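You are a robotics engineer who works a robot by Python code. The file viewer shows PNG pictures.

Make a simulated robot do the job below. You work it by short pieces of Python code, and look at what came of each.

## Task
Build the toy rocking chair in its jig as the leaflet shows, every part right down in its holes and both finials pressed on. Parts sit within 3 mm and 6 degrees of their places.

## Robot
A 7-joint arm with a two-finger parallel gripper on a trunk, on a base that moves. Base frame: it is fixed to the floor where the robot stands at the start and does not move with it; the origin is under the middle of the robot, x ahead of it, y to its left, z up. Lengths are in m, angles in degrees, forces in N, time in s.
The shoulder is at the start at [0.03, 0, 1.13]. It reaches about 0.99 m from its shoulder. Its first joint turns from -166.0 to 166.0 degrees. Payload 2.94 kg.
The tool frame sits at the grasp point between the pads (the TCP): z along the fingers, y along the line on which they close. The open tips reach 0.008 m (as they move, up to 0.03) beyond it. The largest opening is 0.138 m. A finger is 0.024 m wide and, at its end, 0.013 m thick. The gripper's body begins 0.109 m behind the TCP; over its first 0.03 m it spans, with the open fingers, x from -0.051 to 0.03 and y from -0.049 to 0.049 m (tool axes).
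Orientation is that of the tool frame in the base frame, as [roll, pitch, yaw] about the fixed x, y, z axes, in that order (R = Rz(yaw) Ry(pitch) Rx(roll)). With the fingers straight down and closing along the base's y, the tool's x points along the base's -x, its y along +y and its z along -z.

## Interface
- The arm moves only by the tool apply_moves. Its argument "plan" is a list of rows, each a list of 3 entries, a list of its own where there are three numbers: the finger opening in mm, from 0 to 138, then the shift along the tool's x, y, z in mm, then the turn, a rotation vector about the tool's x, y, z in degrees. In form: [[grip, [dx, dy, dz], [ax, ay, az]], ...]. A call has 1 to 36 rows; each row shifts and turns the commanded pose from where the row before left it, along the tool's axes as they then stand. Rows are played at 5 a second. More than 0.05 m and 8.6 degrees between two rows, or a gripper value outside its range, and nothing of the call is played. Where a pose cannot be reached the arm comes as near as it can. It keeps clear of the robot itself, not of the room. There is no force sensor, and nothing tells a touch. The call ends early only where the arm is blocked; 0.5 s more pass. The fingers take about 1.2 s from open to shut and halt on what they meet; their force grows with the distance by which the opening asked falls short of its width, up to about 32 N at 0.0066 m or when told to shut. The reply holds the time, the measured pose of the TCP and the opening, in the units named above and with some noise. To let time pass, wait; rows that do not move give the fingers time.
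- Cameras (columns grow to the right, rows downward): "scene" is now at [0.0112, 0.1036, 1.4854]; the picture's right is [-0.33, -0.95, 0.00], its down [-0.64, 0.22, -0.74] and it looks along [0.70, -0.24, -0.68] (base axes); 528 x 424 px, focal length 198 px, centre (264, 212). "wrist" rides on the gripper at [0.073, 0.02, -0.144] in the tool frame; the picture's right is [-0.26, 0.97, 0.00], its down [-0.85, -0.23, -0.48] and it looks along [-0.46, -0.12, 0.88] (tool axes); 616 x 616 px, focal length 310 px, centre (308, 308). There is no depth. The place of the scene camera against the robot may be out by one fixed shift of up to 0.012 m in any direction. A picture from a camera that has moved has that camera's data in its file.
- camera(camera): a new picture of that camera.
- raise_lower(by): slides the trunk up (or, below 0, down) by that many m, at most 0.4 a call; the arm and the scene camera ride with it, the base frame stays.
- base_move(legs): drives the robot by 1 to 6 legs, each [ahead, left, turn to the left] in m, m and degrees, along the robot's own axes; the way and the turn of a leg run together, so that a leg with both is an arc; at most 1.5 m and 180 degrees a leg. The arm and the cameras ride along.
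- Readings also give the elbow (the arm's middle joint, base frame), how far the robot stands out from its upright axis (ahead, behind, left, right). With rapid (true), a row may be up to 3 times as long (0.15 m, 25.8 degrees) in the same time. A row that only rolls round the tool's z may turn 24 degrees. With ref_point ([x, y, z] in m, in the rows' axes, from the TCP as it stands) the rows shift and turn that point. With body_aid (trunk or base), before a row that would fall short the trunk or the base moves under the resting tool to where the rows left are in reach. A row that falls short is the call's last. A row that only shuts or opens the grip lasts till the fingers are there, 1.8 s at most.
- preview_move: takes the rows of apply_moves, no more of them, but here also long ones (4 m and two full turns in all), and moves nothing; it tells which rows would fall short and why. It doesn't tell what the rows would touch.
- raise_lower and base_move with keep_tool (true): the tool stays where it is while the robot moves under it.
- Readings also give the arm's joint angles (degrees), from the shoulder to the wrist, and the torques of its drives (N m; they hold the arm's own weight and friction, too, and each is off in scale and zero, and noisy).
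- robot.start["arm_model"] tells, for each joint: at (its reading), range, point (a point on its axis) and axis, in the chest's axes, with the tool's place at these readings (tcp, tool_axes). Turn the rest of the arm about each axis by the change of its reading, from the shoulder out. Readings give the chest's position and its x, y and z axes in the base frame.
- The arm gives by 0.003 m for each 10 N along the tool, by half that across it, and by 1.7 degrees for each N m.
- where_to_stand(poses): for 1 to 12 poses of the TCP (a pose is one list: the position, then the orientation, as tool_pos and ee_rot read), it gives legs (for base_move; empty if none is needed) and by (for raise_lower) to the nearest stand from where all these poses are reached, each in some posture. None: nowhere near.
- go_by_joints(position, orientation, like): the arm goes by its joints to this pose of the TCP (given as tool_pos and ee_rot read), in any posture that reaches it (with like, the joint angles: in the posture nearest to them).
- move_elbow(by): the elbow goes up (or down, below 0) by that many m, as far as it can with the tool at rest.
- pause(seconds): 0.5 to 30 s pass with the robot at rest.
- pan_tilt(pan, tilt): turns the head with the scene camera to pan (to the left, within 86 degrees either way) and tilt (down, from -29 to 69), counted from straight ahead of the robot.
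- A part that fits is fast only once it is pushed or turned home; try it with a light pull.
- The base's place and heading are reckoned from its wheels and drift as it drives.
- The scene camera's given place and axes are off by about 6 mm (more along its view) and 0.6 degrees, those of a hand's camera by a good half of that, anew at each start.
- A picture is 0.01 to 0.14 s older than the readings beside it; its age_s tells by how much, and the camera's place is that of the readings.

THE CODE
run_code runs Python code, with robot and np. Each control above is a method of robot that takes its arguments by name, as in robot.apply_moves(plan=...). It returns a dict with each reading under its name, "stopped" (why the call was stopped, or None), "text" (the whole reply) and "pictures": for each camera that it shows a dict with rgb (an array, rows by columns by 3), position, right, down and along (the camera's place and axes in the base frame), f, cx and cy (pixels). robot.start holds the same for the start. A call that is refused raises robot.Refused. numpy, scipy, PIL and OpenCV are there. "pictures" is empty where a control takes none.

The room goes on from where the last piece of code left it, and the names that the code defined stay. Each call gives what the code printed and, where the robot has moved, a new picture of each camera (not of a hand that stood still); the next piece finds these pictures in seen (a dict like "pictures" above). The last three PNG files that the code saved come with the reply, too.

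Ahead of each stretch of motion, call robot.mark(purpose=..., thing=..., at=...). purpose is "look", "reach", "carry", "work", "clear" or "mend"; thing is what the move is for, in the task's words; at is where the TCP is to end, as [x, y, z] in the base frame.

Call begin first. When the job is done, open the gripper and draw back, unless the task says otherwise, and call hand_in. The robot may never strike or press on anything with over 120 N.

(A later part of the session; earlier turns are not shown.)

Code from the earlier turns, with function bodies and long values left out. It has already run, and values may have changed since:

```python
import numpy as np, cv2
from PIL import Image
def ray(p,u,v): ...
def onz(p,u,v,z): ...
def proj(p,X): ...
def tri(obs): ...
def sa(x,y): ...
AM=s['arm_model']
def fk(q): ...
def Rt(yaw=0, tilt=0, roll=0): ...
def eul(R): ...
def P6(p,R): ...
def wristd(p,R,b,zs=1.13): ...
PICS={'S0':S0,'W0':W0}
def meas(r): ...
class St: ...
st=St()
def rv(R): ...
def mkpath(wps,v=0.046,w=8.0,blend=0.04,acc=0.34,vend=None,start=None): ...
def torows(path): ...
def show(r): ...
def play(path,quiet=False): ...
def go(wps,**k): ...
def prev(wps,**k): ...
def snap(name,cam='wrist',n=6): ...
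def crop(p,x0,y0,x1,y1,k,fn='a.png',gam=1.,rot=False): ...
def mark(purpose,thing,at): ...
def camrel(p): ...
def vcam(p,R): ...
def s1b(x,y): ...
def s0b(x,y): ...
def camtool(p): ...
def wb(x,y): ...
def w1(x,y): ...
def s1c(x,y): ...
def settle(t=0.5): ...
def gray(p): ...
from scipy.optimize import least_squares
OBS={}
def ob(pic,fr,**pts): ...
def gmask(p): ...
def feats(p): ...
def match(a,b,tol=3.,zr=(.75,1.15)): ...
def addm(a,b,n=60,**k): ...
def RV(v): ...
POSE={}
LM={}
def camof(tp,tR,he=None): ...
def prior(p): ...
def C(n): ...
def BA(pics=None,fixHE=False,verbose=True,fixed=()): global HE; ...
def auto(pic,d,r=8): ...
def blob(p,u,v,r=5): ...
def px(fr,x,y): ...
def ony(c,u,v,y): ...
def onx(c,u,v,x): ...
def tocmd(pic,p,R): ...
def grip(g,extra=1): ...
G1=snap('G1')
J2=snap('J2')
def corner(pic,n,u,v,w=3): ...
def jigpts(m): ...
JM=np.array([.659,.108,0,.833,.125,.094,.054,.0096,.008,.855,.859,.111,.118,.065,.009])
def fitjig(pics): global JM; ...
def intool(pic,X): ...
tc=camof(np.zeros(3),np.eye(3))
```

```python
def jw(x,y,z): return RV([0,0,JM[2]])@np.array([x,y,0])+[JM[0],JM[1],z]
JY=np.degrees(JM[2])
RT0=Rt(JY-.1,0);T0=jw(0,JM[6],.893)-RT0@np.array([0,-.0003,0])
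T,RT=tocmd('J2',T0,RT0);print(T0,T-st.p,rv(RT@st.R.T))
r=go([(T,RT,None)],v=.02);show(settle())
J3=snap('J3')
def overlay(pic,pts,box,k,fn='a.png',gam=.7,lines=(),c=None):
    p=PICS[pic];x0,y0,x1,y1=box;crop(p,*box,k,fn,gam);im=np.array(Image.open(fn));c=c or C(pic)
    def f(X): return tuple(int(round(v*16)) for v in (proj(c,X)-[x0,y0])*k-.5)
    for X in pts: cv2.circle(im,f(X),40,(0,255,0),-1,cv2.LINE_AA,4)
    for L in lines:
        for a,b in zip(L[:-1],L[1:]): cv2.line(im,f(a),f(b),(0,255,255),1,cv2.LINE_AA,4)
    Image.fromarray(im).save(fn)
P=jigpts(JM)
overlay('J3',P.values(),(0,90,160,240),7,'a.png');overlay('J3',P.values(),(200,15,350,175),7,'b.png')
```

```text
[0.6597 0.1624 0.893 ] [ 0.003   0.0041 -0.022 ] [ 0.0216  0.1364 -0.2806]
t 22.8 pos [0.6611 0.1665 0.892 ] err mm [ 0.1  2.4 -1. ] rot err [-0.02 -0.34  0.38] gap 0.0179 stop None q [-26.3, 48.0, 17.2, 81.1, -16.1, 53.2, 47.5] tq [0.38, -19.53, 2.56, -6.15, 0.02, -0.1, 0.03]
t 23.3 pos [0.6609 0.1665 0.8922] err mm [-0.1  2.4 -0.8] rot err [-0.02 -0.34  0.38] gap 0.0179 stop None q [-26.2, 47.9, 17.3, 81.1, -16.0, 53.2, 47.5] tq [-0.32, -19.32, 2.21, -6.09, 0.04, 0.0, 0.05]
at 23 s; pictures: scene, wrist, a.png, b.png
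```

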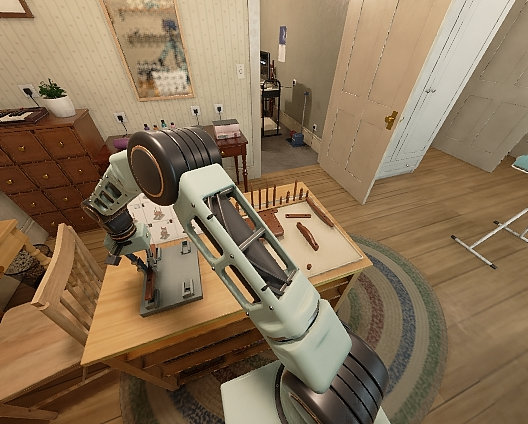

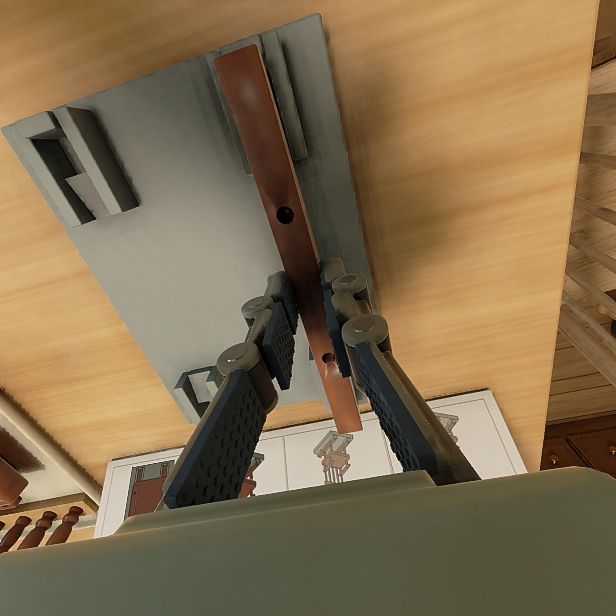

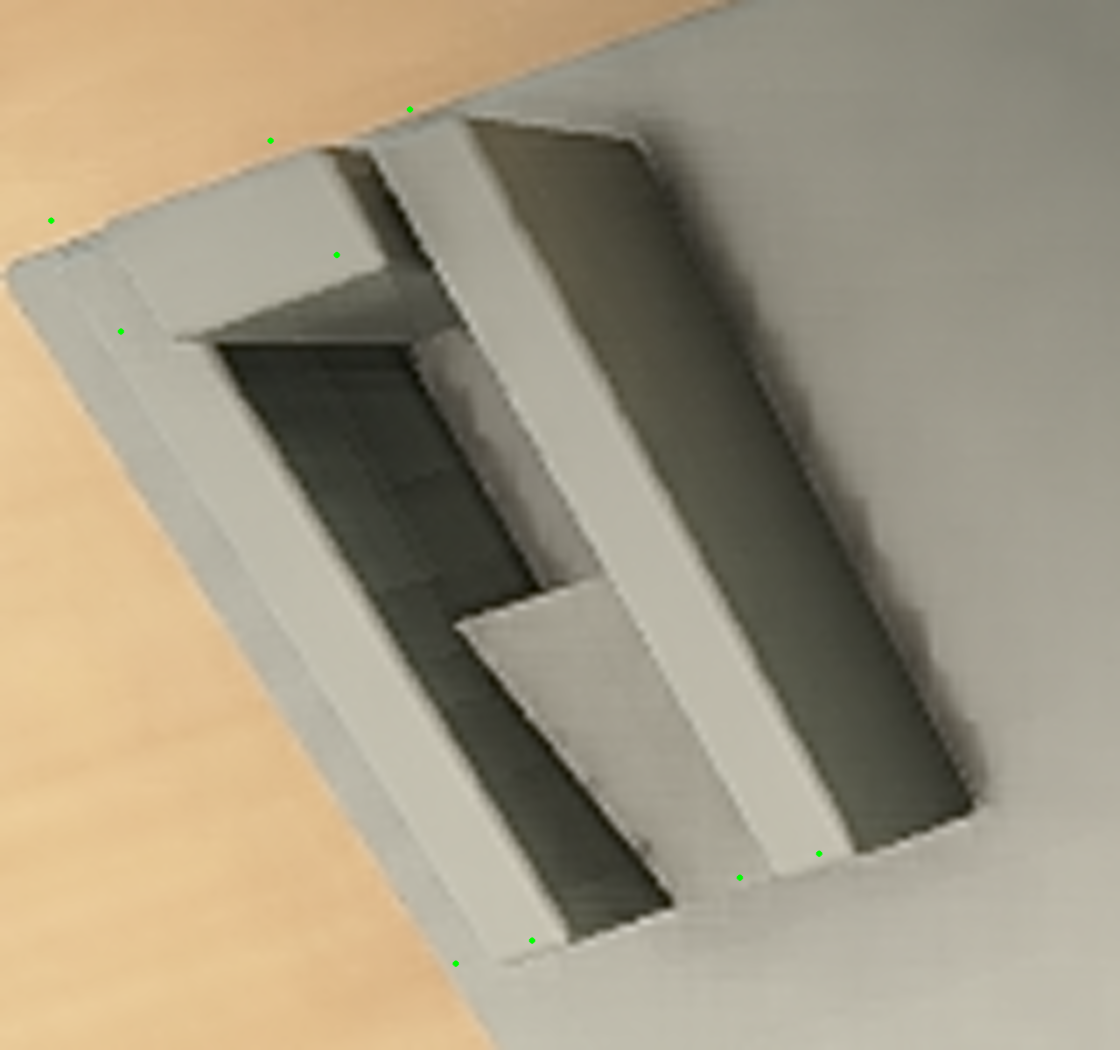

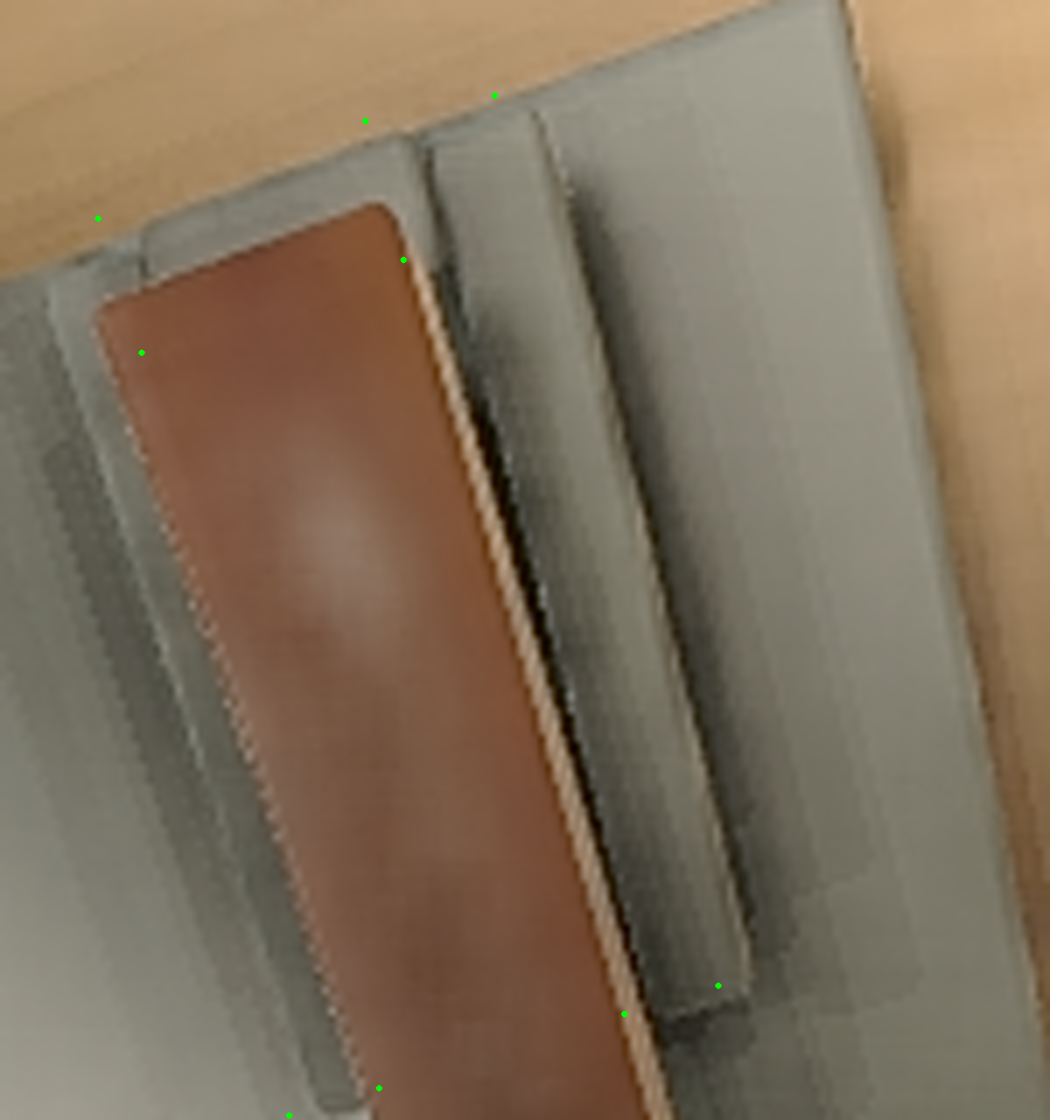

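```python
ob('J3',(0,90,7),jFR=(0,265),bFR0=(105,225),bFR1=(318,148),bFR2=(386,267),bFR3=(172,340),wFR0=(495,968),wFR1=(569,944),wFR2=(778,880),wFR3=(856,857),wFR3f=(464,118))
ob('J3',(200,15,7),bFL0=(140,228),bFL1=(408,132),wFL3f=(535,108),wFL3=(752,997),wFL0=(320,1116))
print(corner('J3','jFL',319.5,12),corner('J3','lfL',490.5,389))
def pnp(pic,P,sp=.002,sr=.004,init=None,verbose=True):
    a,A=init or prior(PICS[pic]);names=[n for (q,n) in OBS if q==pic and n in P]
    X=np.array([P[n] for n in names]);uv=np.array([OBS[(pic,n)] for n in names])
    def res(d): return np.r_[d[:3]/sp,d[3:]/sr,((proj(camof(a+d[:3],RV(d[3:])@A),X)-uv)/.3).ravel()]
    so=least_squares(res,np.zeros(6),loss='soft_l1',x_scale=1e-3);d=so.x;POSE[pic]=(a+d[:3],RV(d[3:])@A)
    e=so.fun[6:].reshape(-1,2)*.3;sd=np.sqrt(np.diag(np.linalg.inv(so.jac.T@so.jac)))
    if verbose: print(pic,'pose',POSE[pic][0],'-cmd',np.round((POSE[pic][0]-PICS[pic]['cmd'][0])*1e3,2),np.round(rv(POSE[pic][1]@PICS[pic]['cmd'][1].T),2),'sd',np.round(sd*1e3,1),'rms',np.round(np.sqrt((e**2).mean()),2),[(n,np.round(x,1).tolist()) for n,x in zip(names,e) if abs(x).max()>.7])
P=jigpts(JM);P['lfL']=LM['lfL']
pnp('J2',P);pnp('J3',P)
def cmp(n):
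    p=PICS[n];cp,cR=p['cmd'];f=lambda a,A:(np.round((a-cp)*1e3,1).tolist(),np.round(rv(A@cR.T),2).tolist())
    q,Q,_=fk(p['q']);Z=RV([0,0,-.0085])
    print(n,'est',f(*POSE[n]),'tool',f(*p['meas']),'cam',f(*camtool(p)),'fk',f(Z@q+[.1619,-.1835,1.1297],Z@Q))
for n in ('W1','L1','J1','R1','G1','J2','J3'): cmp(n)
```

```text
[318.8161  12.8448] [489.2276 389.3638]
J2 pose [0.6566 0.1584 0.9152] -cmd [-1.4 -1.6  0.2] [-0.03 -0.21  0.01] sd [0.2 0.2 0.2 2.1 1.8 0.6] rms 0.32 [('bFR3', [-1.1, 0.2])]
J3 pose [0.6608 0.1628 0.8937] -cmd [-0.15 -1.25  0.66] [ 0.15 -0.16  0.26] sd [0.2 0.2 0.2 2.4 2.4 0.9] rms 0.41 [('bFR2', [-0.1, -0.7]), ('wFR3f', [-0.8, -0.0]), ('wFL3', [-0.3, -1.1]), ('jFL', [0.9, -0.5])]
W1 est ([0.2, -0.0, 0.1], [-0.01, 0.09, -0.04]) tool ([0.0, 0.0, 0.0], [0.0, 0.0, 0.0]) cam ([0.6, 0.1, 0.7], [0.0, 0.0, -0.0]) fk ([-0.5, 0.2, 0.1], [-0.05, -0.04, 0.16])
L1 est ([-1.0, -0.7, -0.5], [0.23, 0.16, -0.02]) tool ([-1.9, -1.7, -1.6], [0.05, 0.21, -0.04]) cam ([-0.9, -1.0, 0.8], [0.2, 0.25, -0.03]) fk ([-2.2, 0.3, -0.2], [0.07, 0.21, 0.01])
J1 est ([-0.5, 0.3, -0.7], [-0.14, 0.15, -0.16]) tool ([-0.8, 0.1, -0.9], [0.1, 0.03, 0.0]) cam ([-0.9, 0.5, -0.7], [-0.2, 0.03, -0.23]) fk ([-1.9, 0.8, -0.7], [-0.16, 0.06, -0.1])
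R1 est ([0.4, -0.1, 1.0], [-0.03, 0.09, 0.21]) tool ([0.5, -0.6, 0.4], [-0.0, 0.1, 0.2]) cam ([0.1, 1.1, 1.2], [-0.02, 0.19, 0.16]) fk ([-0.6, 0.8, 0.5], [-0.01, 0.06, 0.24])
G1 est ([0.3, 0.1, 0.3], [-0.04, 0.04, 0.08]) tool ([0.6, -1.6, 0.2], [-0.02, 0.01, 0.15]) cam ([0.4, 1.2, 0.2], [-0.08, 0.05, 0.01]) fk ([-0.8, 0.3, 0.1], [-0.02, 0.03, 0.18])
J2 est ([-1.4, -1.6, 0.2], [-0.03, -0.21, 0.01]) tool ([-0.3, -1.9, -0.8], [-0.0, -0.1, 0.1]) cam ([-1.3, -0.5, 0.6], [0.03, -0.13, -0.06]) fk ([-2.4, -0.1, -1.9], [-0.04, -0.08, 0.04])
J3 est ([-0.2, -1.2, 0.7], [0.15, -0.16, 0.26]) tool ([-0.1, 2.4, -0.8], [-0.02, -0.34, 0.38]) cam ([1.4, -0.4, -0.2], [0.14, -0.35, 0.2]) fk ([-1.1, 1.3, -0.4], [0.1, -0.3, 0.28])
at 23 s; pictures: none, as the robot has not moved
```

```python
OBS.pop(('J3','wFL3'));OBS.pop(('J3','jFL'))
BA(verbose=['J1','J2','J3']);fitjig(['J1','J2','J3','L1'])
def tojig(X): return (np.array(X)-[JM[0],JM[1],0])@RV([0,0,JM[2]])
ha,hb=intool('G1',LM['r1h2']),intool('G1',LM['r1h1']);print(ha,hb)
tc=camof(np.zeros(3),np.eye(3))
E=[onz(tc,*px((200,20,8),*q),ha[2]-.003) for q in ((104,316),(447,181))]+[onz(tc,*px((315,340,8),*q),ha[2]-.003) for q in ((188,755),(385,722))]
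print(np.array(E))
a,A=POSE['J3']
print(np.array([tojig(a+A@e) for e in E+[ha,hb]])*1e3)
```

```text
HE mm [-1.09  0.1   2.34] deg [ 0.16 -0.54  0.15] sd [0.6 0.7 1.5 1.7 1.8 1.5]
J1 [ 0.5  0.2  0.4 -0.8 -0.1  1. ] n 29 rms 0.14 []
J2 [-0.   0.5 -0.4  0.5 -1.1 -0.5] n 14 rms 0.26 [('bFR3', [-0.8, 0.2]), ('wFR0', [-0.8, 0.0])]
J3 [-0.5 -1.1  0.2 -0.1  0.  -0.5] n 15 rms 0.11 []
{'cx': 0.6601, 'cy': 0.1081, 'yaw': -0.0087, 'zp': 0.8311, 'Lh': 0.1243, 'Wh': 0.0943, 'sp': 0.0547, 'hw': 0.0098, 't': 0.0073, 'zw': 0.8537, 'zb': 0.8574, 'a': 0.1105, 'b': 0.1176, 'e': 0.065, 'bw': 0.009} rms 0.268197341268877
J1 [ 0.1 -0.1 -0.3 -0.7  2.2 -1.5]
J2 [-0.2 -0.   0.1 -0.8  0.8  0.4]
J3 [-0.2 -0.2  0.1 -0.5  1.3 -0.3]
L1 [ 0.3  0.4  0.1  0.7 -1.2  0.5]
[ 0.0448 -0.0006  0.0128] [-0.0454 -0.0003  0.0128]
[[ 0.109  -0.0096  0.0098]
 [ 0.1094  0.0083  0.0098]
 [-0.1113 -0.0092  0.0098]
 [-0.1116  0.0085  0.0098]]
[[-108.4912   45.8552  882.6894]
 [-108.895    63.7332  882.7023]
 [ 111.8347   46.8309  883.2112]
 [ 112.1056   64.5729  883.2256]
 [ -44.2686   55.0396  879.8484]
 [  45.8882   55.5332  880.0834]]
at 23 s; pictures: none, as the robot has not moved
```

```python
Rn=RV([0,0,np.radians(-.23)])@st.R;p0=st.p+[-.0010,-.0005,0]
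r=go([(p0+[0,0,-.003],Rn,None),(p0+[0,0,-.017],Rn,None)],v=.006,blend=.001);show(settle())
J4=snap('J4')
P=jigpts(JM);POSE['J4']=(POSE['J3'][0]+st.p-J3['cmd'][0],RV([0,0,np.radians(-.23)])@POSE['J3'][1])
overlay('J4',P.values(),(0,90,160,240),6,'a.png');overlay('J4',P.values(),(190,0,350,190),6,'b.png')
```

```text
t 24.8 pos [0.6591 0.1638 0.8761] err mm [-0.9  0.2  0.1] rot err [-0.02 -0.24  0.11] gap 0.0179 stop None q [-26.6, 49.2, 16.7, 81.7, -16.2, 51.3, 48.2] tq [0.17, -19.4, 2.31, -5.99, 0.0, -0.15, 0.06]
t 25.3 pos [0.6591 0.1638 0.8758] err mm [-0.9  0.2 -0.2] rot err [-0.02 -0.24  0.11] gap 0.0179 stop None q [-26.6, 49.2, 16.7, 81.7, -16.3, 51.3, 48.2] tq [-0.04, -19.46, 2.29, -6.3, 0.0, -0.02, 0.04]
at 25 s; pictures: scene, wrist, a.png, b.png
```

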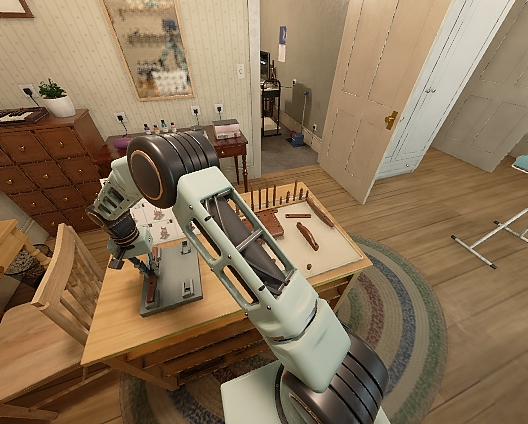

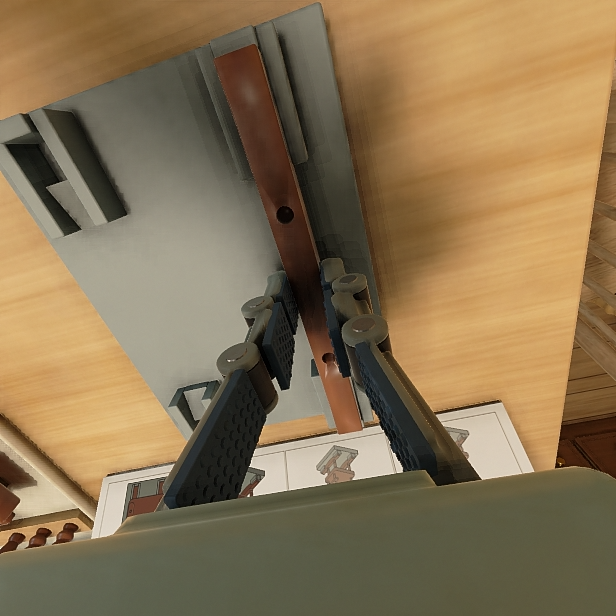

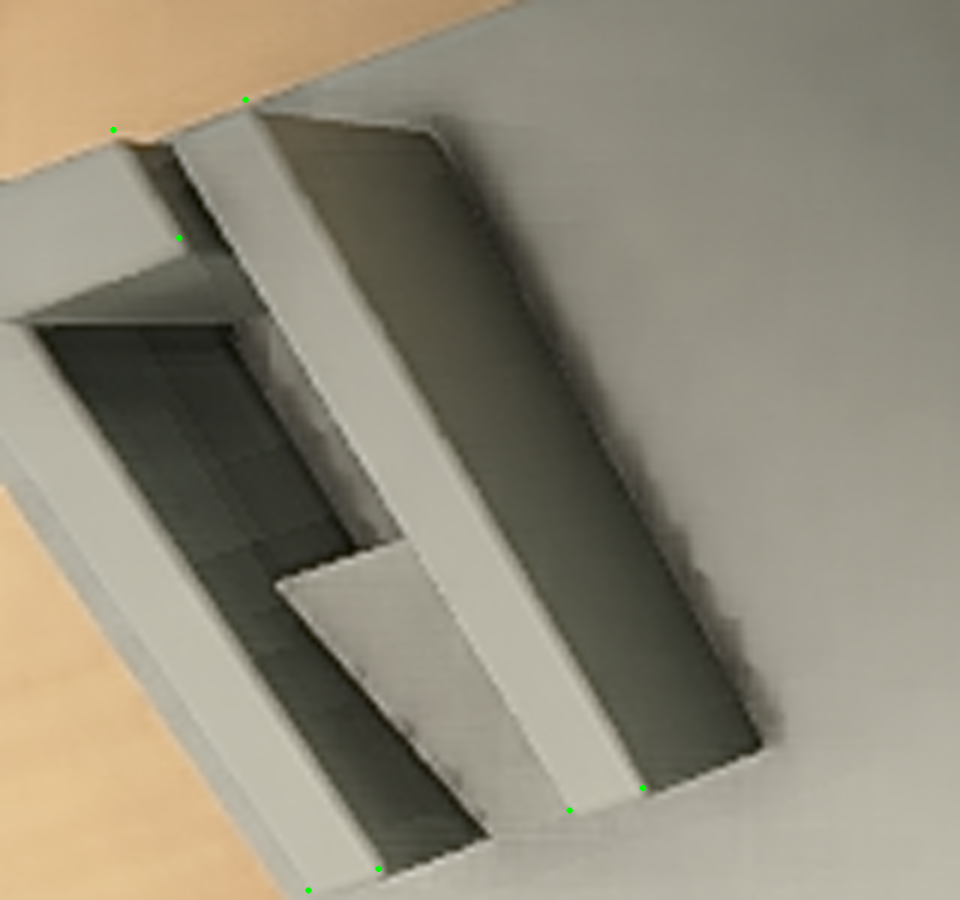

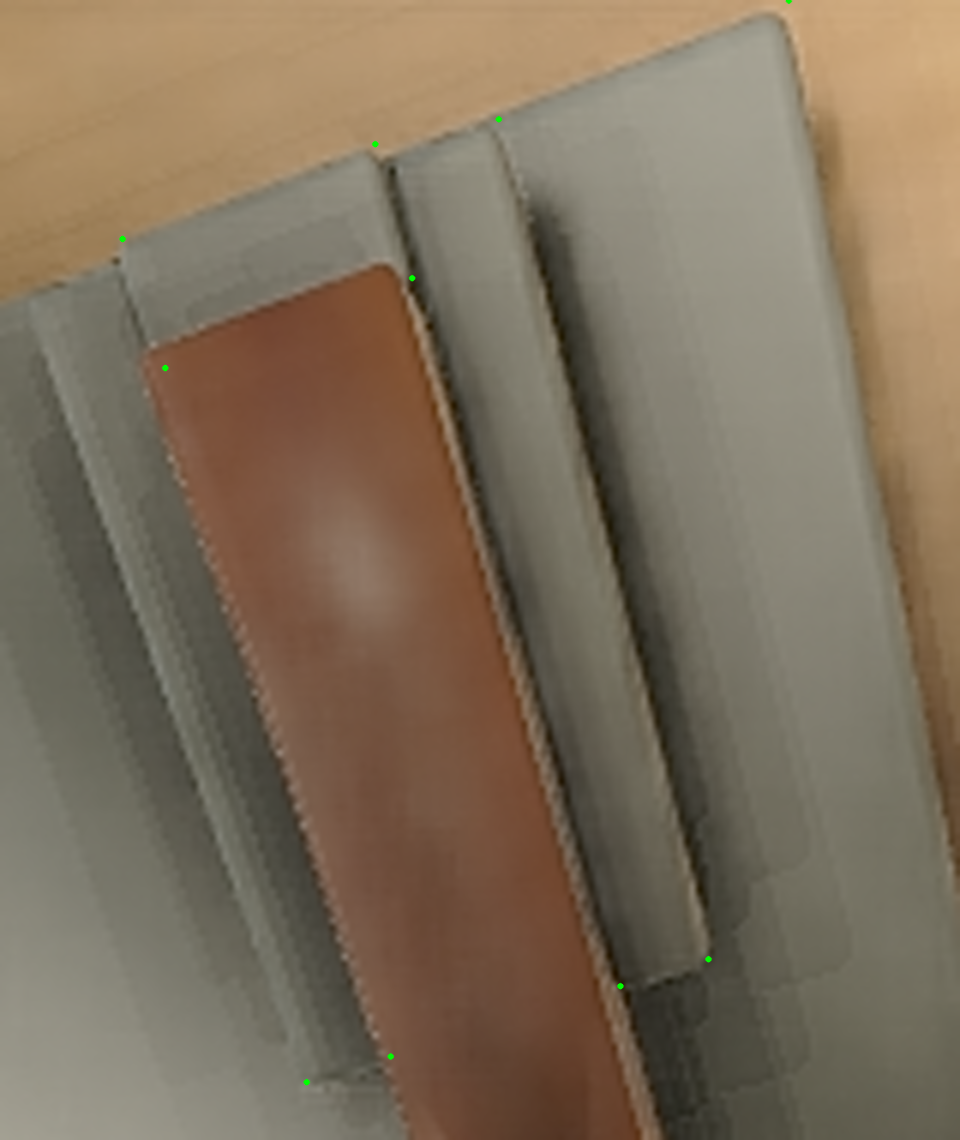

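```python
ob('J4',(0,90,6),bFR1=(115,139),bFR2=(187,251),wFR1=(385,878),wFR2=(578,818),wFR3=(651,796),wFR3f=(252,109))
ob('J4',(190,0,6),bFL0=(115,243),bFL1=(372,149),wFL3f=(492,125),wFL3=(710,965),wFL0=(312,1088),jFL=(779,8))
print(corner('J4','lfL',501,401))
P['lfL']=LM['lfL'];pnp('J4',P,init=POSE['J4']);cmp('J4')
a,A=POSE['J4']
print(np.array([tojig(a+A@e) for e in E+[ha,hb]])*1e3)
def jac(q):
    R=np.eye(3);t=np.zeros(3);ax=[];pt=[]
    for i in range(7):
        a=np.array(AM['axis'][i]);a=a/np.linalg.norm(a);p=np.array(AM['point'][i])
        pt.append(R@p+t);ax.append(R@a)
        Ri=RV(a*np.radians(q[i]-AM['at'][i]));t=t+R@(p-Ri@p);R=R@Ri
    tcp=R@np.array(AM['tcp'])+t
    return np.array([np.r_[np.cross(a,tcp-p),a] for a,p in zip(ax,pt)])
def force(r,r0):
    # force of the surroundings on the tool, from the torque change
    d=np.array(r['joint torques'])-r0['joint torques'];J=jac(r['joint angles'])
    return np.round(-np.linalg.lstsq(J[:,:3]/np.array([2,2,2,2,1,1,1])[:,None],d/np.array([2,2,2,2,1,1,1]),rcond=None)[0],1)
print(jac(st.last['joint angles']))
```

```text
[501.8302 401.9767]
J4 pose [0.6599 0.163  0.8761] -cmd [-0.11 -0.57  0.13] [ 0.07 -0.24 -0.07] sd [0.1 0.1 0.1 2.4 2.1 0.8] rms 0.47 [('bFR1', [0.8, 0.7]), ('bFL0', [1.0, 0.6]), ('wFL3', [-0.3, -0.8])]
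J4 est ([-0.1, -0.6, 0.1], [0.07, -0.24, -0.07]) tool ([-0.9, 0.2, -0.2], [-0.02, -0.24, 0.11]) cam ([-1.1, -0.3, 0.7], [0.01, -0.2, -0.04]) fk ([-1.6, 1.2, -0.3], [0.01, -0.33, 0.13])
[[-109.7445   46.0909  866.071 ]
 [-109.9762   63.9719  866.1009]
 [ 110.5809   44.9459  866.4634]
 [ 111.0225   62.6845  866.4943]
 [ -45.4382   54.6595  863.2006]
 [  44.7193   54.2854  863.3827]]
[[ 0.3525 -0.4635  0.      0.      0.     -1.    ]
 [-0.2271 -0.1137 -0.5723 -0.4477  0.8942  0.    ]
 [-0.3164  0.4748  0.0815  0.6769  0.339   0.6533]
 [-0.4048 -0.2324 -0.285  -0.5967  0.7725  0.2175]
 [-0.1577  0.142  -0.0005  0.5242  0.5803 -0.6233]
 [-0.182  -0.2022 -0.0007 -0.7432  0.669  -0.0021]
 [ 0.      0.      0.      0.0033  0.0005 -1.    ]]
at 25 s; pictures: none, as the robot has not moved
```

```python
r0=st.last
r=go([(st.p+[0.0002,0,-.008],None,None)],v=.005);r=settle();show(r);print(force(r,r0))
J5=snap('J5');crop(J5,190,0,350,190,5,'a.png',.7)
a=cv2.resize(np.clip(J5['rgb'][345:445,290:390],0,255).astype(np.uint8),None,fx=6,fy=6,interpolation=cv2.INTER_CUBIC);Image.fromarray(a).save('b.png')
```

```text
t 26.2 pos [0.6593 0.1645 0.8736] err mm [-0.9  0.9  5.6] rot err [ 0.08 -0.24  0.11] gap 0.0179 stop None q [-26.6, 49.7, 16.6, 81.4, -16.3, 51.1, 48.1] tq [-0.19, -13.94, 1.42, -4.42, -0.04, -0.61, 0.03]
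t 26.7 pos [0.6593 0.1645 0.8736] err mm [-0.9  0.9  5.6] rot err [ 0.08 -0.24  0.11] gap 0.0179 stop None q [-26.7, 49.7, 16.6, 81.4, -16.3, 51.1, 48.1] tq [-0.11, -14.46, 1.32, -3.99, -0.05, -0.66, 0.06]
[-1.6 -1.2 10. ]
at 27 s; pictures: scene, wrist, a.png, b.png
```

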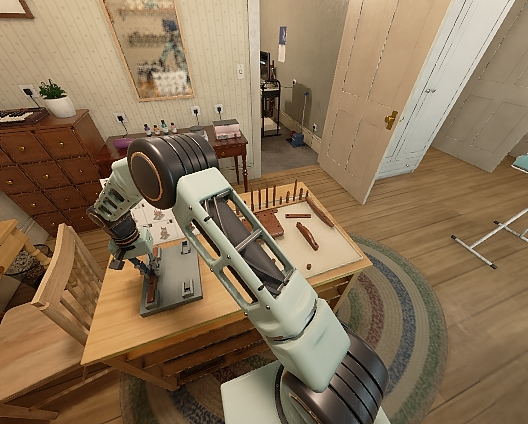

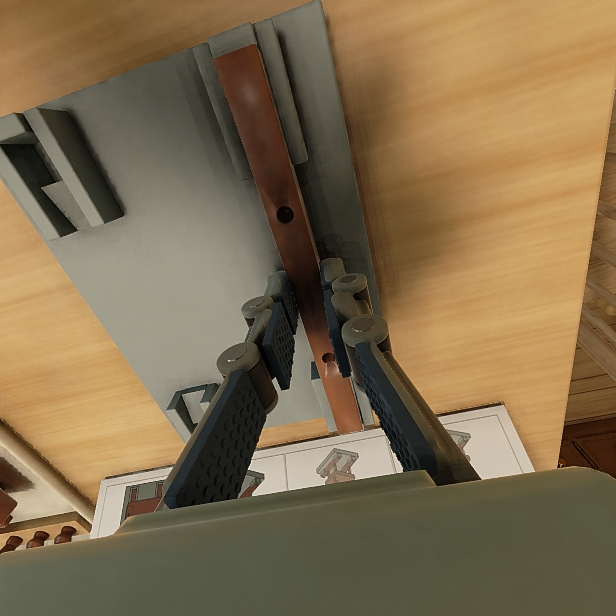

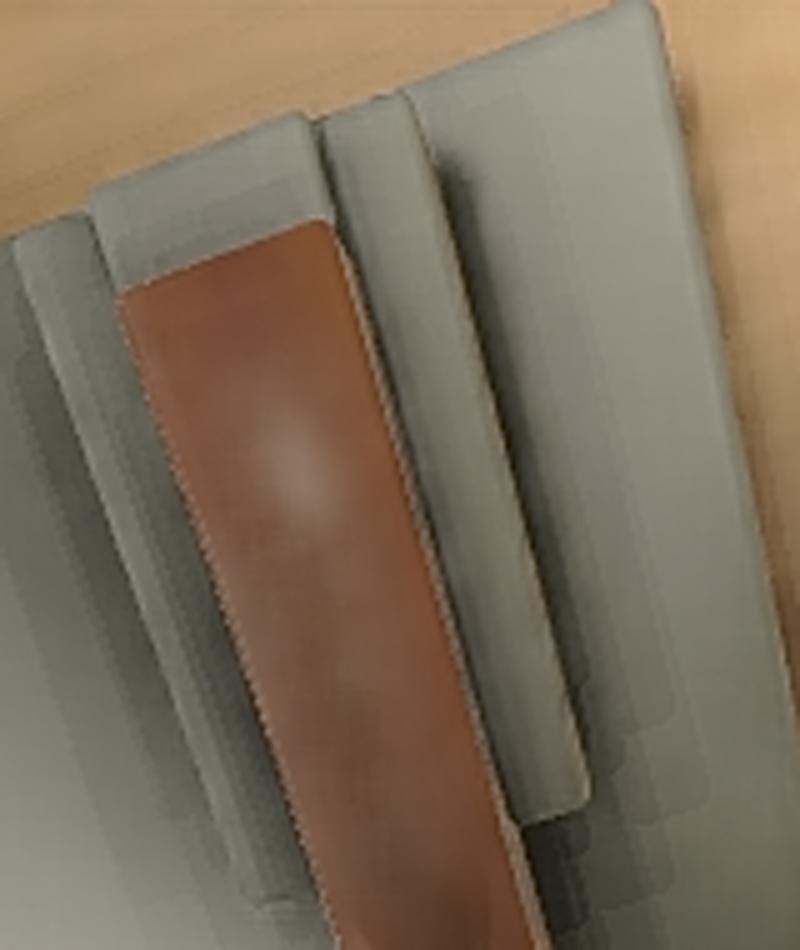

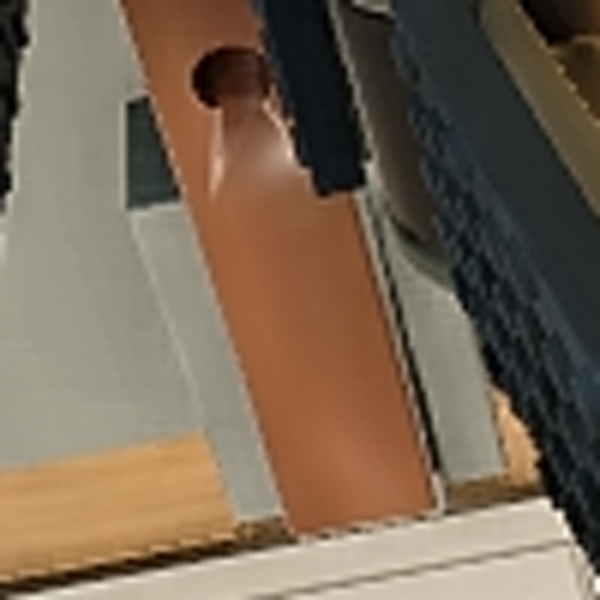

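```python
def release(g,up=0.004,n=1):
    p=st.p+[0,0,up];return [(p,st.R.copy(),g)]*n
c2=(LM['r2h1']+LM['r2h2'])/2;d2=LM['r2h2']-LM['r2h1'];y2=np.degrees(np.arctan2(d2[1],d2[0]));print(c2,y2)
RT=Rt(y2,15);TG=np.array([c2[0],c2[1],.8245])-RT[:,2]*.024;print(TG)
mark('clear','rocker',st.p+[0,0,.08])
play(release(36,.005,2),quiet=True)
mark('reach','rocker',TG)
wp=[(st.p+[0,-.005,.09],None,40),(TG+[-.01,.03,.12],RT,44),(TG+[0,0,.07],RT,44)]
prev(wp,blend=.06)
r=go(wp,blend=.06);show(settle())
R2=snap('R2')
```

```text
[ 0.7715 -0.5738  0.8369] 2.8516935746260033
[ 0.7653 -0.5742  0.8477]
21 rows
every row is in reach
t 32.1 pos [ 0.7671 -0.5749  0.9174] err mm [ 1.8 -0.7 -0.3] rot err [0.   0.   0.05] gap 0.0436 stop None q [47.7, 56.0, 20.0, 63.0, -8.5, 51.4, -36.7] tq [0.15, -20.76, 3.04, -6.97, 0.24, -0.3, 0.05]
t 32.6 pos [ 0.7672 -0.5747  0.9173] err mm [ 1.9 -0.5 -0.4] rot err [0.   0.   0.05] gap 0.0436 stop None q [47.7, 55.9, 20.0, 63.1, -8.5, 51.4, -36.6] tq [-0.21, -21.38, 2.83, -6.82, 0.2, -0.42, 0.08]
at 33 s; pictures: scene, wrist
```

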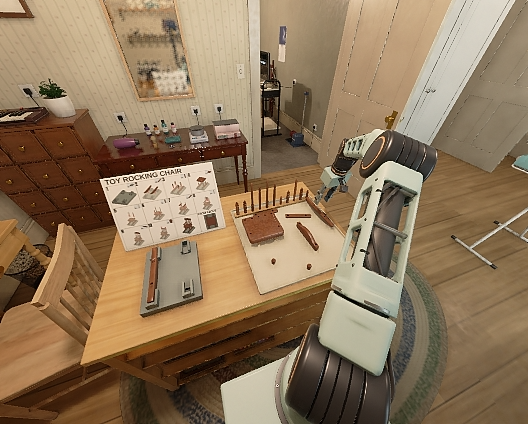

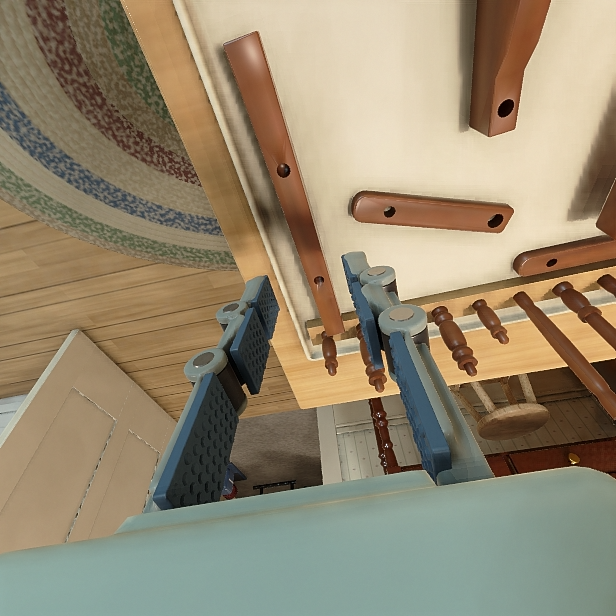

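```python
from scipy.ndimage import map_coordinates,gaussian_filter
def samp(p,uv,ch=None):
    im=p['rgb']
    return np.stack([map_coordinates(im[...,k],[uv[...,1]-.5,uv[...,0]-.5],order=1,mode='nearest') for k in range(3)],-1)
def rim(pic,uv,z,rad,c=None,n=48,win=.0016,show_=False):
    """centre of a round level hole from its rim; returns px and radius"""
    p=PICS[pic];c=c or C(pic);X=onz(c,*uv,z);th=np.linspace(0,2*np.pi,n,endpoint=False);D=np.c_[np.cos(th),np.sin(th),0*th]
    for it,wn in enumerate((win,win*.7,win*.5)):
        rr=rad+np.linspace(-wn,wn,41);Q=X+D[:,None,:]*rr[None,:,None]
        I=np.log(samp(p,proj(c,Q)).sum(-1)+60);g=gaussian_filter(I,(0,2.5*win/wn),order=(0,1),mode='nearest')
        k=np.argmax(g[:,2:-2],1)+2;w=np.maximum(g[np.arange(n),k],0);w=np.minimum(w/np.median(w),1);E_=X+D*rr[k][:,None]
        so=least_squares(lambda x:np.r_[w*(np.hypot(E_[:,0]-x[0],E_[:,1]-x[1])-x[2])/.00012,(x[2]-rad)/.0002],[X[0],X[1],rad],loss='cauchy',x_scale=1e-3)
        X=np.array([so.x[0],so.x[1],z]);r_=so.x[2]
    return proj(c,X),r_,float(np.median(np.abs(so.fun))*.12)
def holes(pic,d,verbose=True):
    for n,(u,v,z,rad) in d.items():
        q,r_,e=rim(pic,(u,v),z,rad);OBS[(pic,n)]=tuple(q)
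        if verbose: print(n,np.round(q,1),'r',round(r_*1e3,2),'e',round(e,2),end=' | ')
    print()
def circ(X,r,n=24): 
    th=np.linspace(0,2*np.pi,n+1);return np.array(X)+np.c_[np.cos(th),np.sin(th),0*th]*r
holes('R2',dict(r2h1=(283.5,170.5,.837,.0042),r2h2=(319,281,.837,.0042),crestB=(506,108,.837,.0052),arm1sm=(390,212,.82,.0042),arm1big=(495,221,.82,.0058),arm2sm=(551,263,.82,.0042)))
for n in ('r2h1','r2h2','crestB','arm1sm','arm1big','arm2sm'):
    print(n,OBS[('W1',n)],rim('W1',OBS[('W1',n)],LM[n][2],.0042 if n not in('crestB','arm1big') else .0055,win=.002))
c=C('R2')
overlay('R2',[],(260,80,580,300),4,'a.png',lines=[circ(onz(c,*OBS[('R2',n)],z),r) for n,z,r in (('r2h1',.837,.0042),('r2h2',.837,.0042),('crestB',.837,.0052),('arm1sm',.82,.0042),('arm1big',.82,.0058),('arm2sm',.82,.0042))])
crop(R2,290,255,616,420,5,'b.png',.8,rot=True)
```

```text
r2h1 [283.5 170.6] r 4.08 e 0.07 | r2h2 [319.  280.4] r 4.05 e 0.09 | crestB [505.9 108.5] r 4.55 e 0.03 | arm1sm [389.6 211.9] r 4.18 e 0.07 | arm1big [495.4 221. ] r 5.65 e 0.09 | arm2sm [551.8 263. ] r 4.05 e 0.13 | 
r2h1 (np.float64(290.1368785957811), np.float64(379.2009108688885)) (array([290.1897, 379.0139]), np.float64(0.0037098558001590195), 0.07797675903027612)
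r2h2 (308.2, 416.2) (array([308.5194, 415.8234]), np.float64(0.0041686092459264435), 0.08833659349848262)
crestB (np.float64(367.73479236456313), np.float64(360.16962108760464)) (array([367.7296, 360.1567]), np.float64(0.004835430477679), 0.04266507514567232)
arm1sm (np.float64(336.6816668925861), np.float64(386.89615789527323)) (array([336.5345, 386.9952]), np.float64(0.003872304431232409), 0.10609000899039749)
arm1big (385.6, 389.4) (array([385.7788, 389.2094]), np.float64(0.004975402982665948), 0.06341974394292495)
arm2sm (np.float64(422.86868845046274), np.float64(404.8010865605667)) (array([422.9572, 404.6458]), np.float64(0.003637569498207952), 0.032754712308573464)
at 33 s; pictures: a.png, b.png
```

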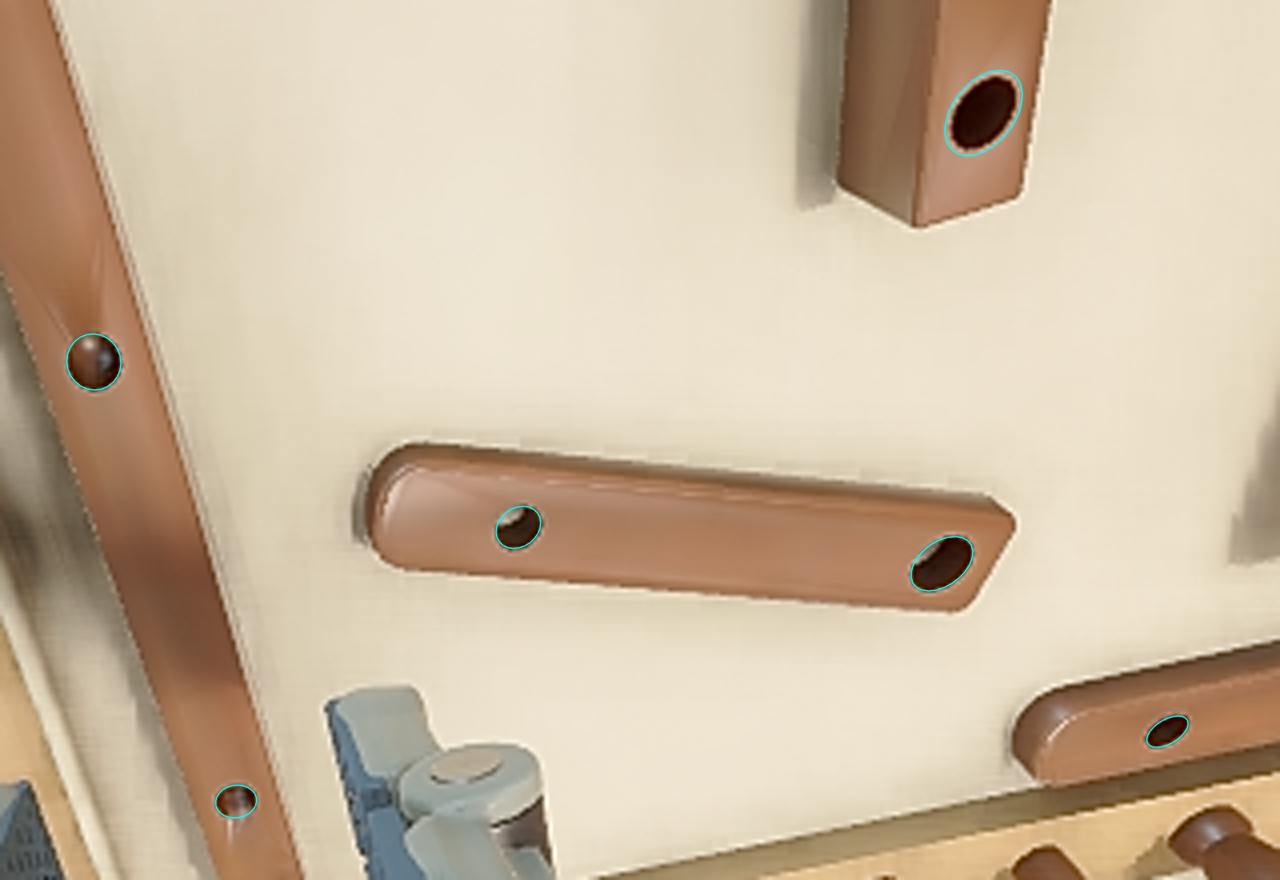

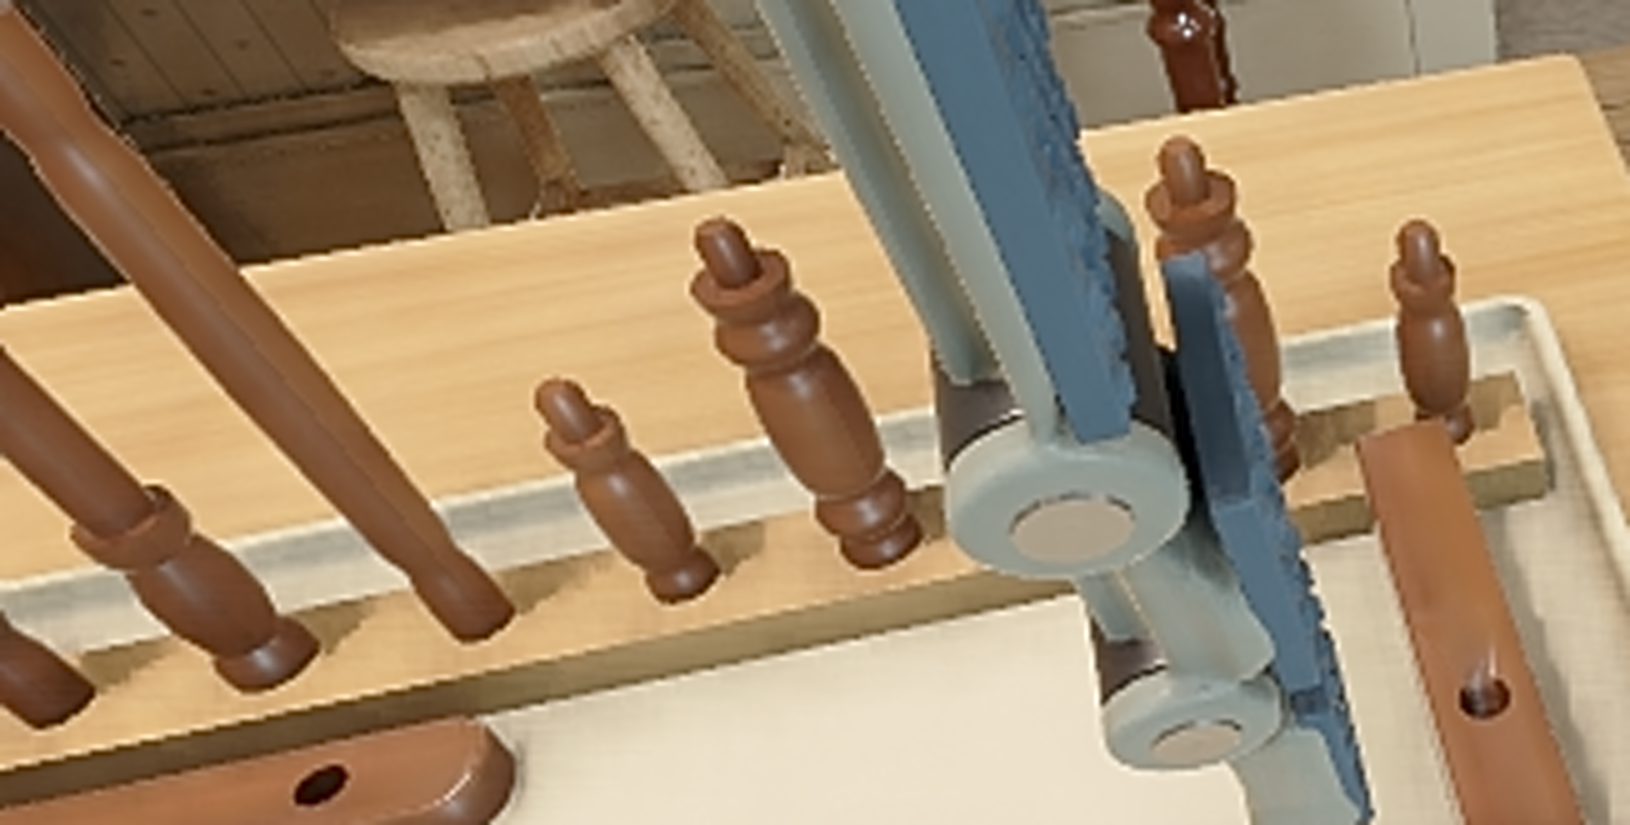

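```python
OBS[('W1','r2h2')]=(308.5,415.8);OBS[('W1','arm1big')]=(385.75,389.25)
BA(verbose=['R2','W1']);fitjig(['J1','J2','J3','J4','L1'])
for n in ('r2h1','r2h2','crestA','crestB','arm1sm','arm1big','arm2sm','arm2big','seatFR','r1h2'): print(n,LM.get(n))
c=C('R2');zz=(LM['r2h1'][2]+LM['r2h2'][2])/2
h1,h2=onz(c,*OBS[('R2','r2h1')],zz),onz(c,*OBS[('R2','r2h2')],zz);print(h1,h2,np.linalg.norm(h1-h2))
c2=(h1+h2)/2;y2=np.degrees(np.arctan2(*(h2-h1)[1::-1]));print(c2,y2)
print('rim',onz(c,232,170,.813),onz(c,205,95,.813))
RT=Rt(y2,15);TG=np.array([c2[0],c2[1],zz-.011])-RT[:,2]*.022
T,RT=tocmd('R2',TG,RT);print(T)
path=mkpath([(T,RT,30)],v=.03);path+=[(T,RT,8)]*2
r=play(path)
G2=snap('G2')
```

```text
HE mm [-1.21  0.55  2.54] deg [ 0.2  -0.6   0.16] sd [0.5 0.6 1.4 1.5 1.4 1.1]
R2 [ 0.1  0.3 -0.3 -0.7  0.5 -0.2] n 6 rms 0.04 []
W1 [-0.3 -0.1 -0.1 -0.3  1.5 -0.5] n 14 rms 0.12 []
{'cx': 0.6598, 'cy': 0.1084, 'yaw': -0.0094, 'zp': 0.8314, 'Lh': 0.1242, 'Wh': 0.0941, 'sp': 0.0547, 'hw': 0.0099, 't': 0.0073, 'zw': 0.8535, 'zb': 0.8574, 'a': 0.1105, 'b': 0.1177, 'e': 0.065, 'bw': 0.009} rms 0.28062931911775174
J1 [ 0.  -0.2 -0.3 -0.4  1.3 -1.2]
J2 [-0.2  0.   0.  -0.8  0.5  0.3]
J3 [-0.  -0.1  0.1 -0.5  1.2 -0.3]
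J4 [-0.2 -0.1  0.1  0.3  0.2  0. ]
L1 [ 0.4  0.4  0.1  0.9 -1.4  0.5]
r2h1 [ 0.7261 -0.5767  0.8366]
r2h2 [ 0.8165 -0.5714  0.836 ]
crestA [ 0.5945 -0.453   0.8361]
crestB [ 0.7226 -0.4445  0.836 ]
arm1sm [ 0.7796 -0.5084  0.8188]
arm1big [ 0.8078 -0.4258  0.8188]
arm2sm [ 0.8639 -0.3668  0.819 ]
arm2big None
seatFR [ 0.7265 -0.3412  0.8523]
r1h2 [ 0.6199 -0.3406  0.8362]
[ 0.7262 -0.5768  0.8363] [ 0.8162 -0.5714  0.8363] 0.09018262020817423
[ 0.7712 -0.5741  0.8363] 3.3946850622460487
rim [ 0.7253 -0.613   0.813 ] [ 0.6815 -0.6124  0.813 ]
[ 0.7632 -0.5742  0.8468]
t 34.7 pos [ 0.7644 -0.575   0.8461] err mm [ 1.2 -0.8 -0.7] rot err [-0.    0.01 -0.11] gap 0.0181 stop None q [47.6, 61.7, 19.1, 64.2, -9.0, 44.6, -38.1] tq [-0.28, -21.66, 2.81, -6.39, 0.21, -0.38, 0.09]
at 35 s; pictures: scene, wrist
```

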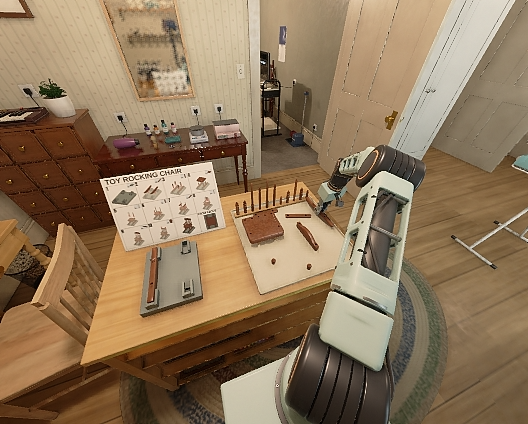

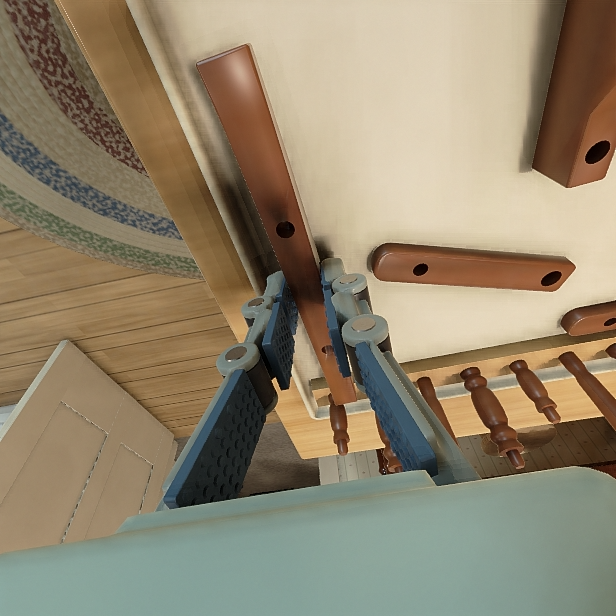

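```python
holes('G2',dict(r2h1g=(286,229.5,.8363,.0041),r2h2g=(326.5,349,.8363,.0041),crestB=(597,152,.836,.0046),arm1sm=(421,269.5,.8188,.0041),arm1big=(551.5,278,.8188,.0057)))
pnp('G2',LM,sp=.001,sr=.003);cmp('G2')
c=C('G2');g1,g2=onz(c,*OBS[('G2','r2h1g')],.8363),onz(c,*OBS[('G2','r2h2g')],.8363);print(g1,g2,np.linalg.norm(g1-g2))
crop(G2,185,30,265,100,7,'a.png');crop(G2,305,335,375,415,8,'b.png')
```

```text
r2h1g [285.4 229.9] r 4.2 e 0.05 | r2h2g [328.  349.7] r 3.97 e 0.09 | crestB [597.5 152.6] r 4.36 e 0.04 | arm1sm [420.6 269.9] r 4.27 e 0.08 | arm1big [551.1 278.7] r 5.74 e 0.1 | 
G2 pose [ 0.7651 -0.5748  0.8462] -cmd [ 1.9  -0.53 -0.54] [ 0.08  0.05 -0.17] sd [0.3 0.2 0.4 2.3 2.2 1.9] rms 0.03 []
G2 est ([1.9, -0.5, -0.5], [0.08, 0.05, -0.17]) tool ([1.2, -0.8, -0.7], [-0.0, 0.01, -0.11]) cam ([1.4, -0.0, -0.4], [0.13, 0.04, -0.09]) fk ([0.5, 0.5, -0.4], [-0.01, -0.04, 0.1])
[ 0.7259 -0.5772  0.8363] [ 0.8158 -0.5722  0.8363] 0.09002264423793602
at 35 s; pictures: a.png, b.png
```

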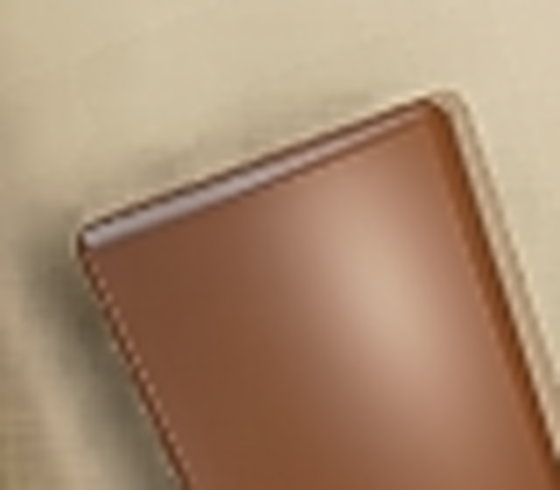

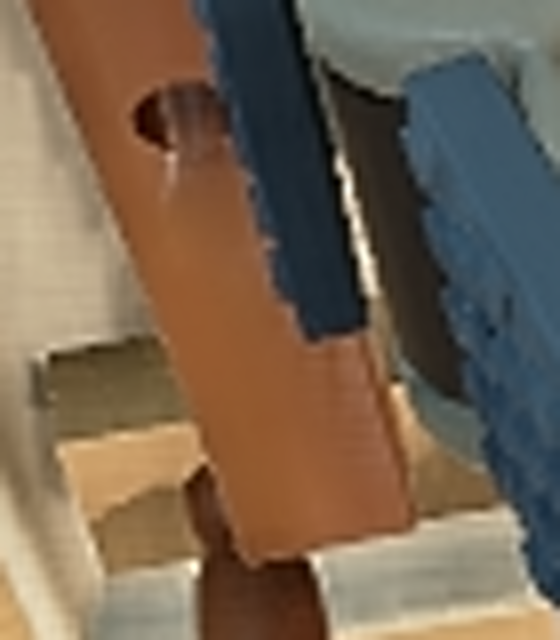

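```python
def RZ(d): return RV([0,0,np.radians(d)])
def sethold(pic,pp,pR):
    a,A=POSE[pic];st.hold=(A.T@(np.array(pp)-a),A.T@pR);print('hold',st.hold[0],rv(st.hold[1]@Rt(0,0)))
def toolfor(pp,pR):
    R=pR@st.hold[1].T;return np.array(pp)-R@st.hold[0],R
def partat(pic):
    a,A=POSE[pic];return a+A@st.hold[0],A@st.hold[1]
sethold('G2',(g1+g2)/2,RZ(np.degrees(np.arctan2(*(g2-g1)[1::-1]))))
print(intool('G2',g1),intool('G2',g2))
JY=np.degrees(JM[2])
T,RT=toolfor(jw(0,-JM[6],.884),RZ(JY));T=T+[.0005,.0008,0];print(T,eul(RT))
wp=[(st.p+[-.012,0,.10],None,None),(T+[0,-.02,.075],RT,None),(T,RT,None,.02)]
prev(wp,blend=.05)
mark('carry','rocker',T-[0,0,.023])
r=go(wp,blend=.05);show(settle())
J6=snap('J6')
P=jigpts(JM)
overlay('J6',P.values(),(170,0,300,190),6,'a.png');overlay('J6',P.values(),(400,0,616,140),6,'b.png')
```

```text
hold [-0.0029 -0.0003  0.0111] [ 0.0813 15.0715 -0.0114]
[ 0.0405 -0.0003 -0.0006] [-0.0464 -0.0003  0.0228]
[0.6541 0.0548 0.8939] [179.9153  15.0715 179.4403]
20 rows
every row is in reach
t 39.2 pos [0.6525 0.0545 0.893 ] err mm [-1.6 -0.3 -0.9] rot err [ 0.3  -0.03  0.04] gap 0.0181 stop None q [-25.7, 32.2, 7.7, 111.5, -27.5, 25.9, 55.5] tq [0.33, -15.97, 0.46, -5.1, -0.14, -0.48, 0.01]
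t 39.7 pos [0.6524 0.0544 0.8929] err mm [-1.7 -0.4 -1. ] rot err [0.4  0.07 0.17] gap 0.0181 stop None q [-25.7, 32.3, 7.7, 111.4, -27.5, 26.0, 55.5] tq [-0.57, -15.36, 0.45, -5.8, -0.23, -0.45, 0.11]
at 40 s; pictures: scene, wrist, a.png, b.png
```

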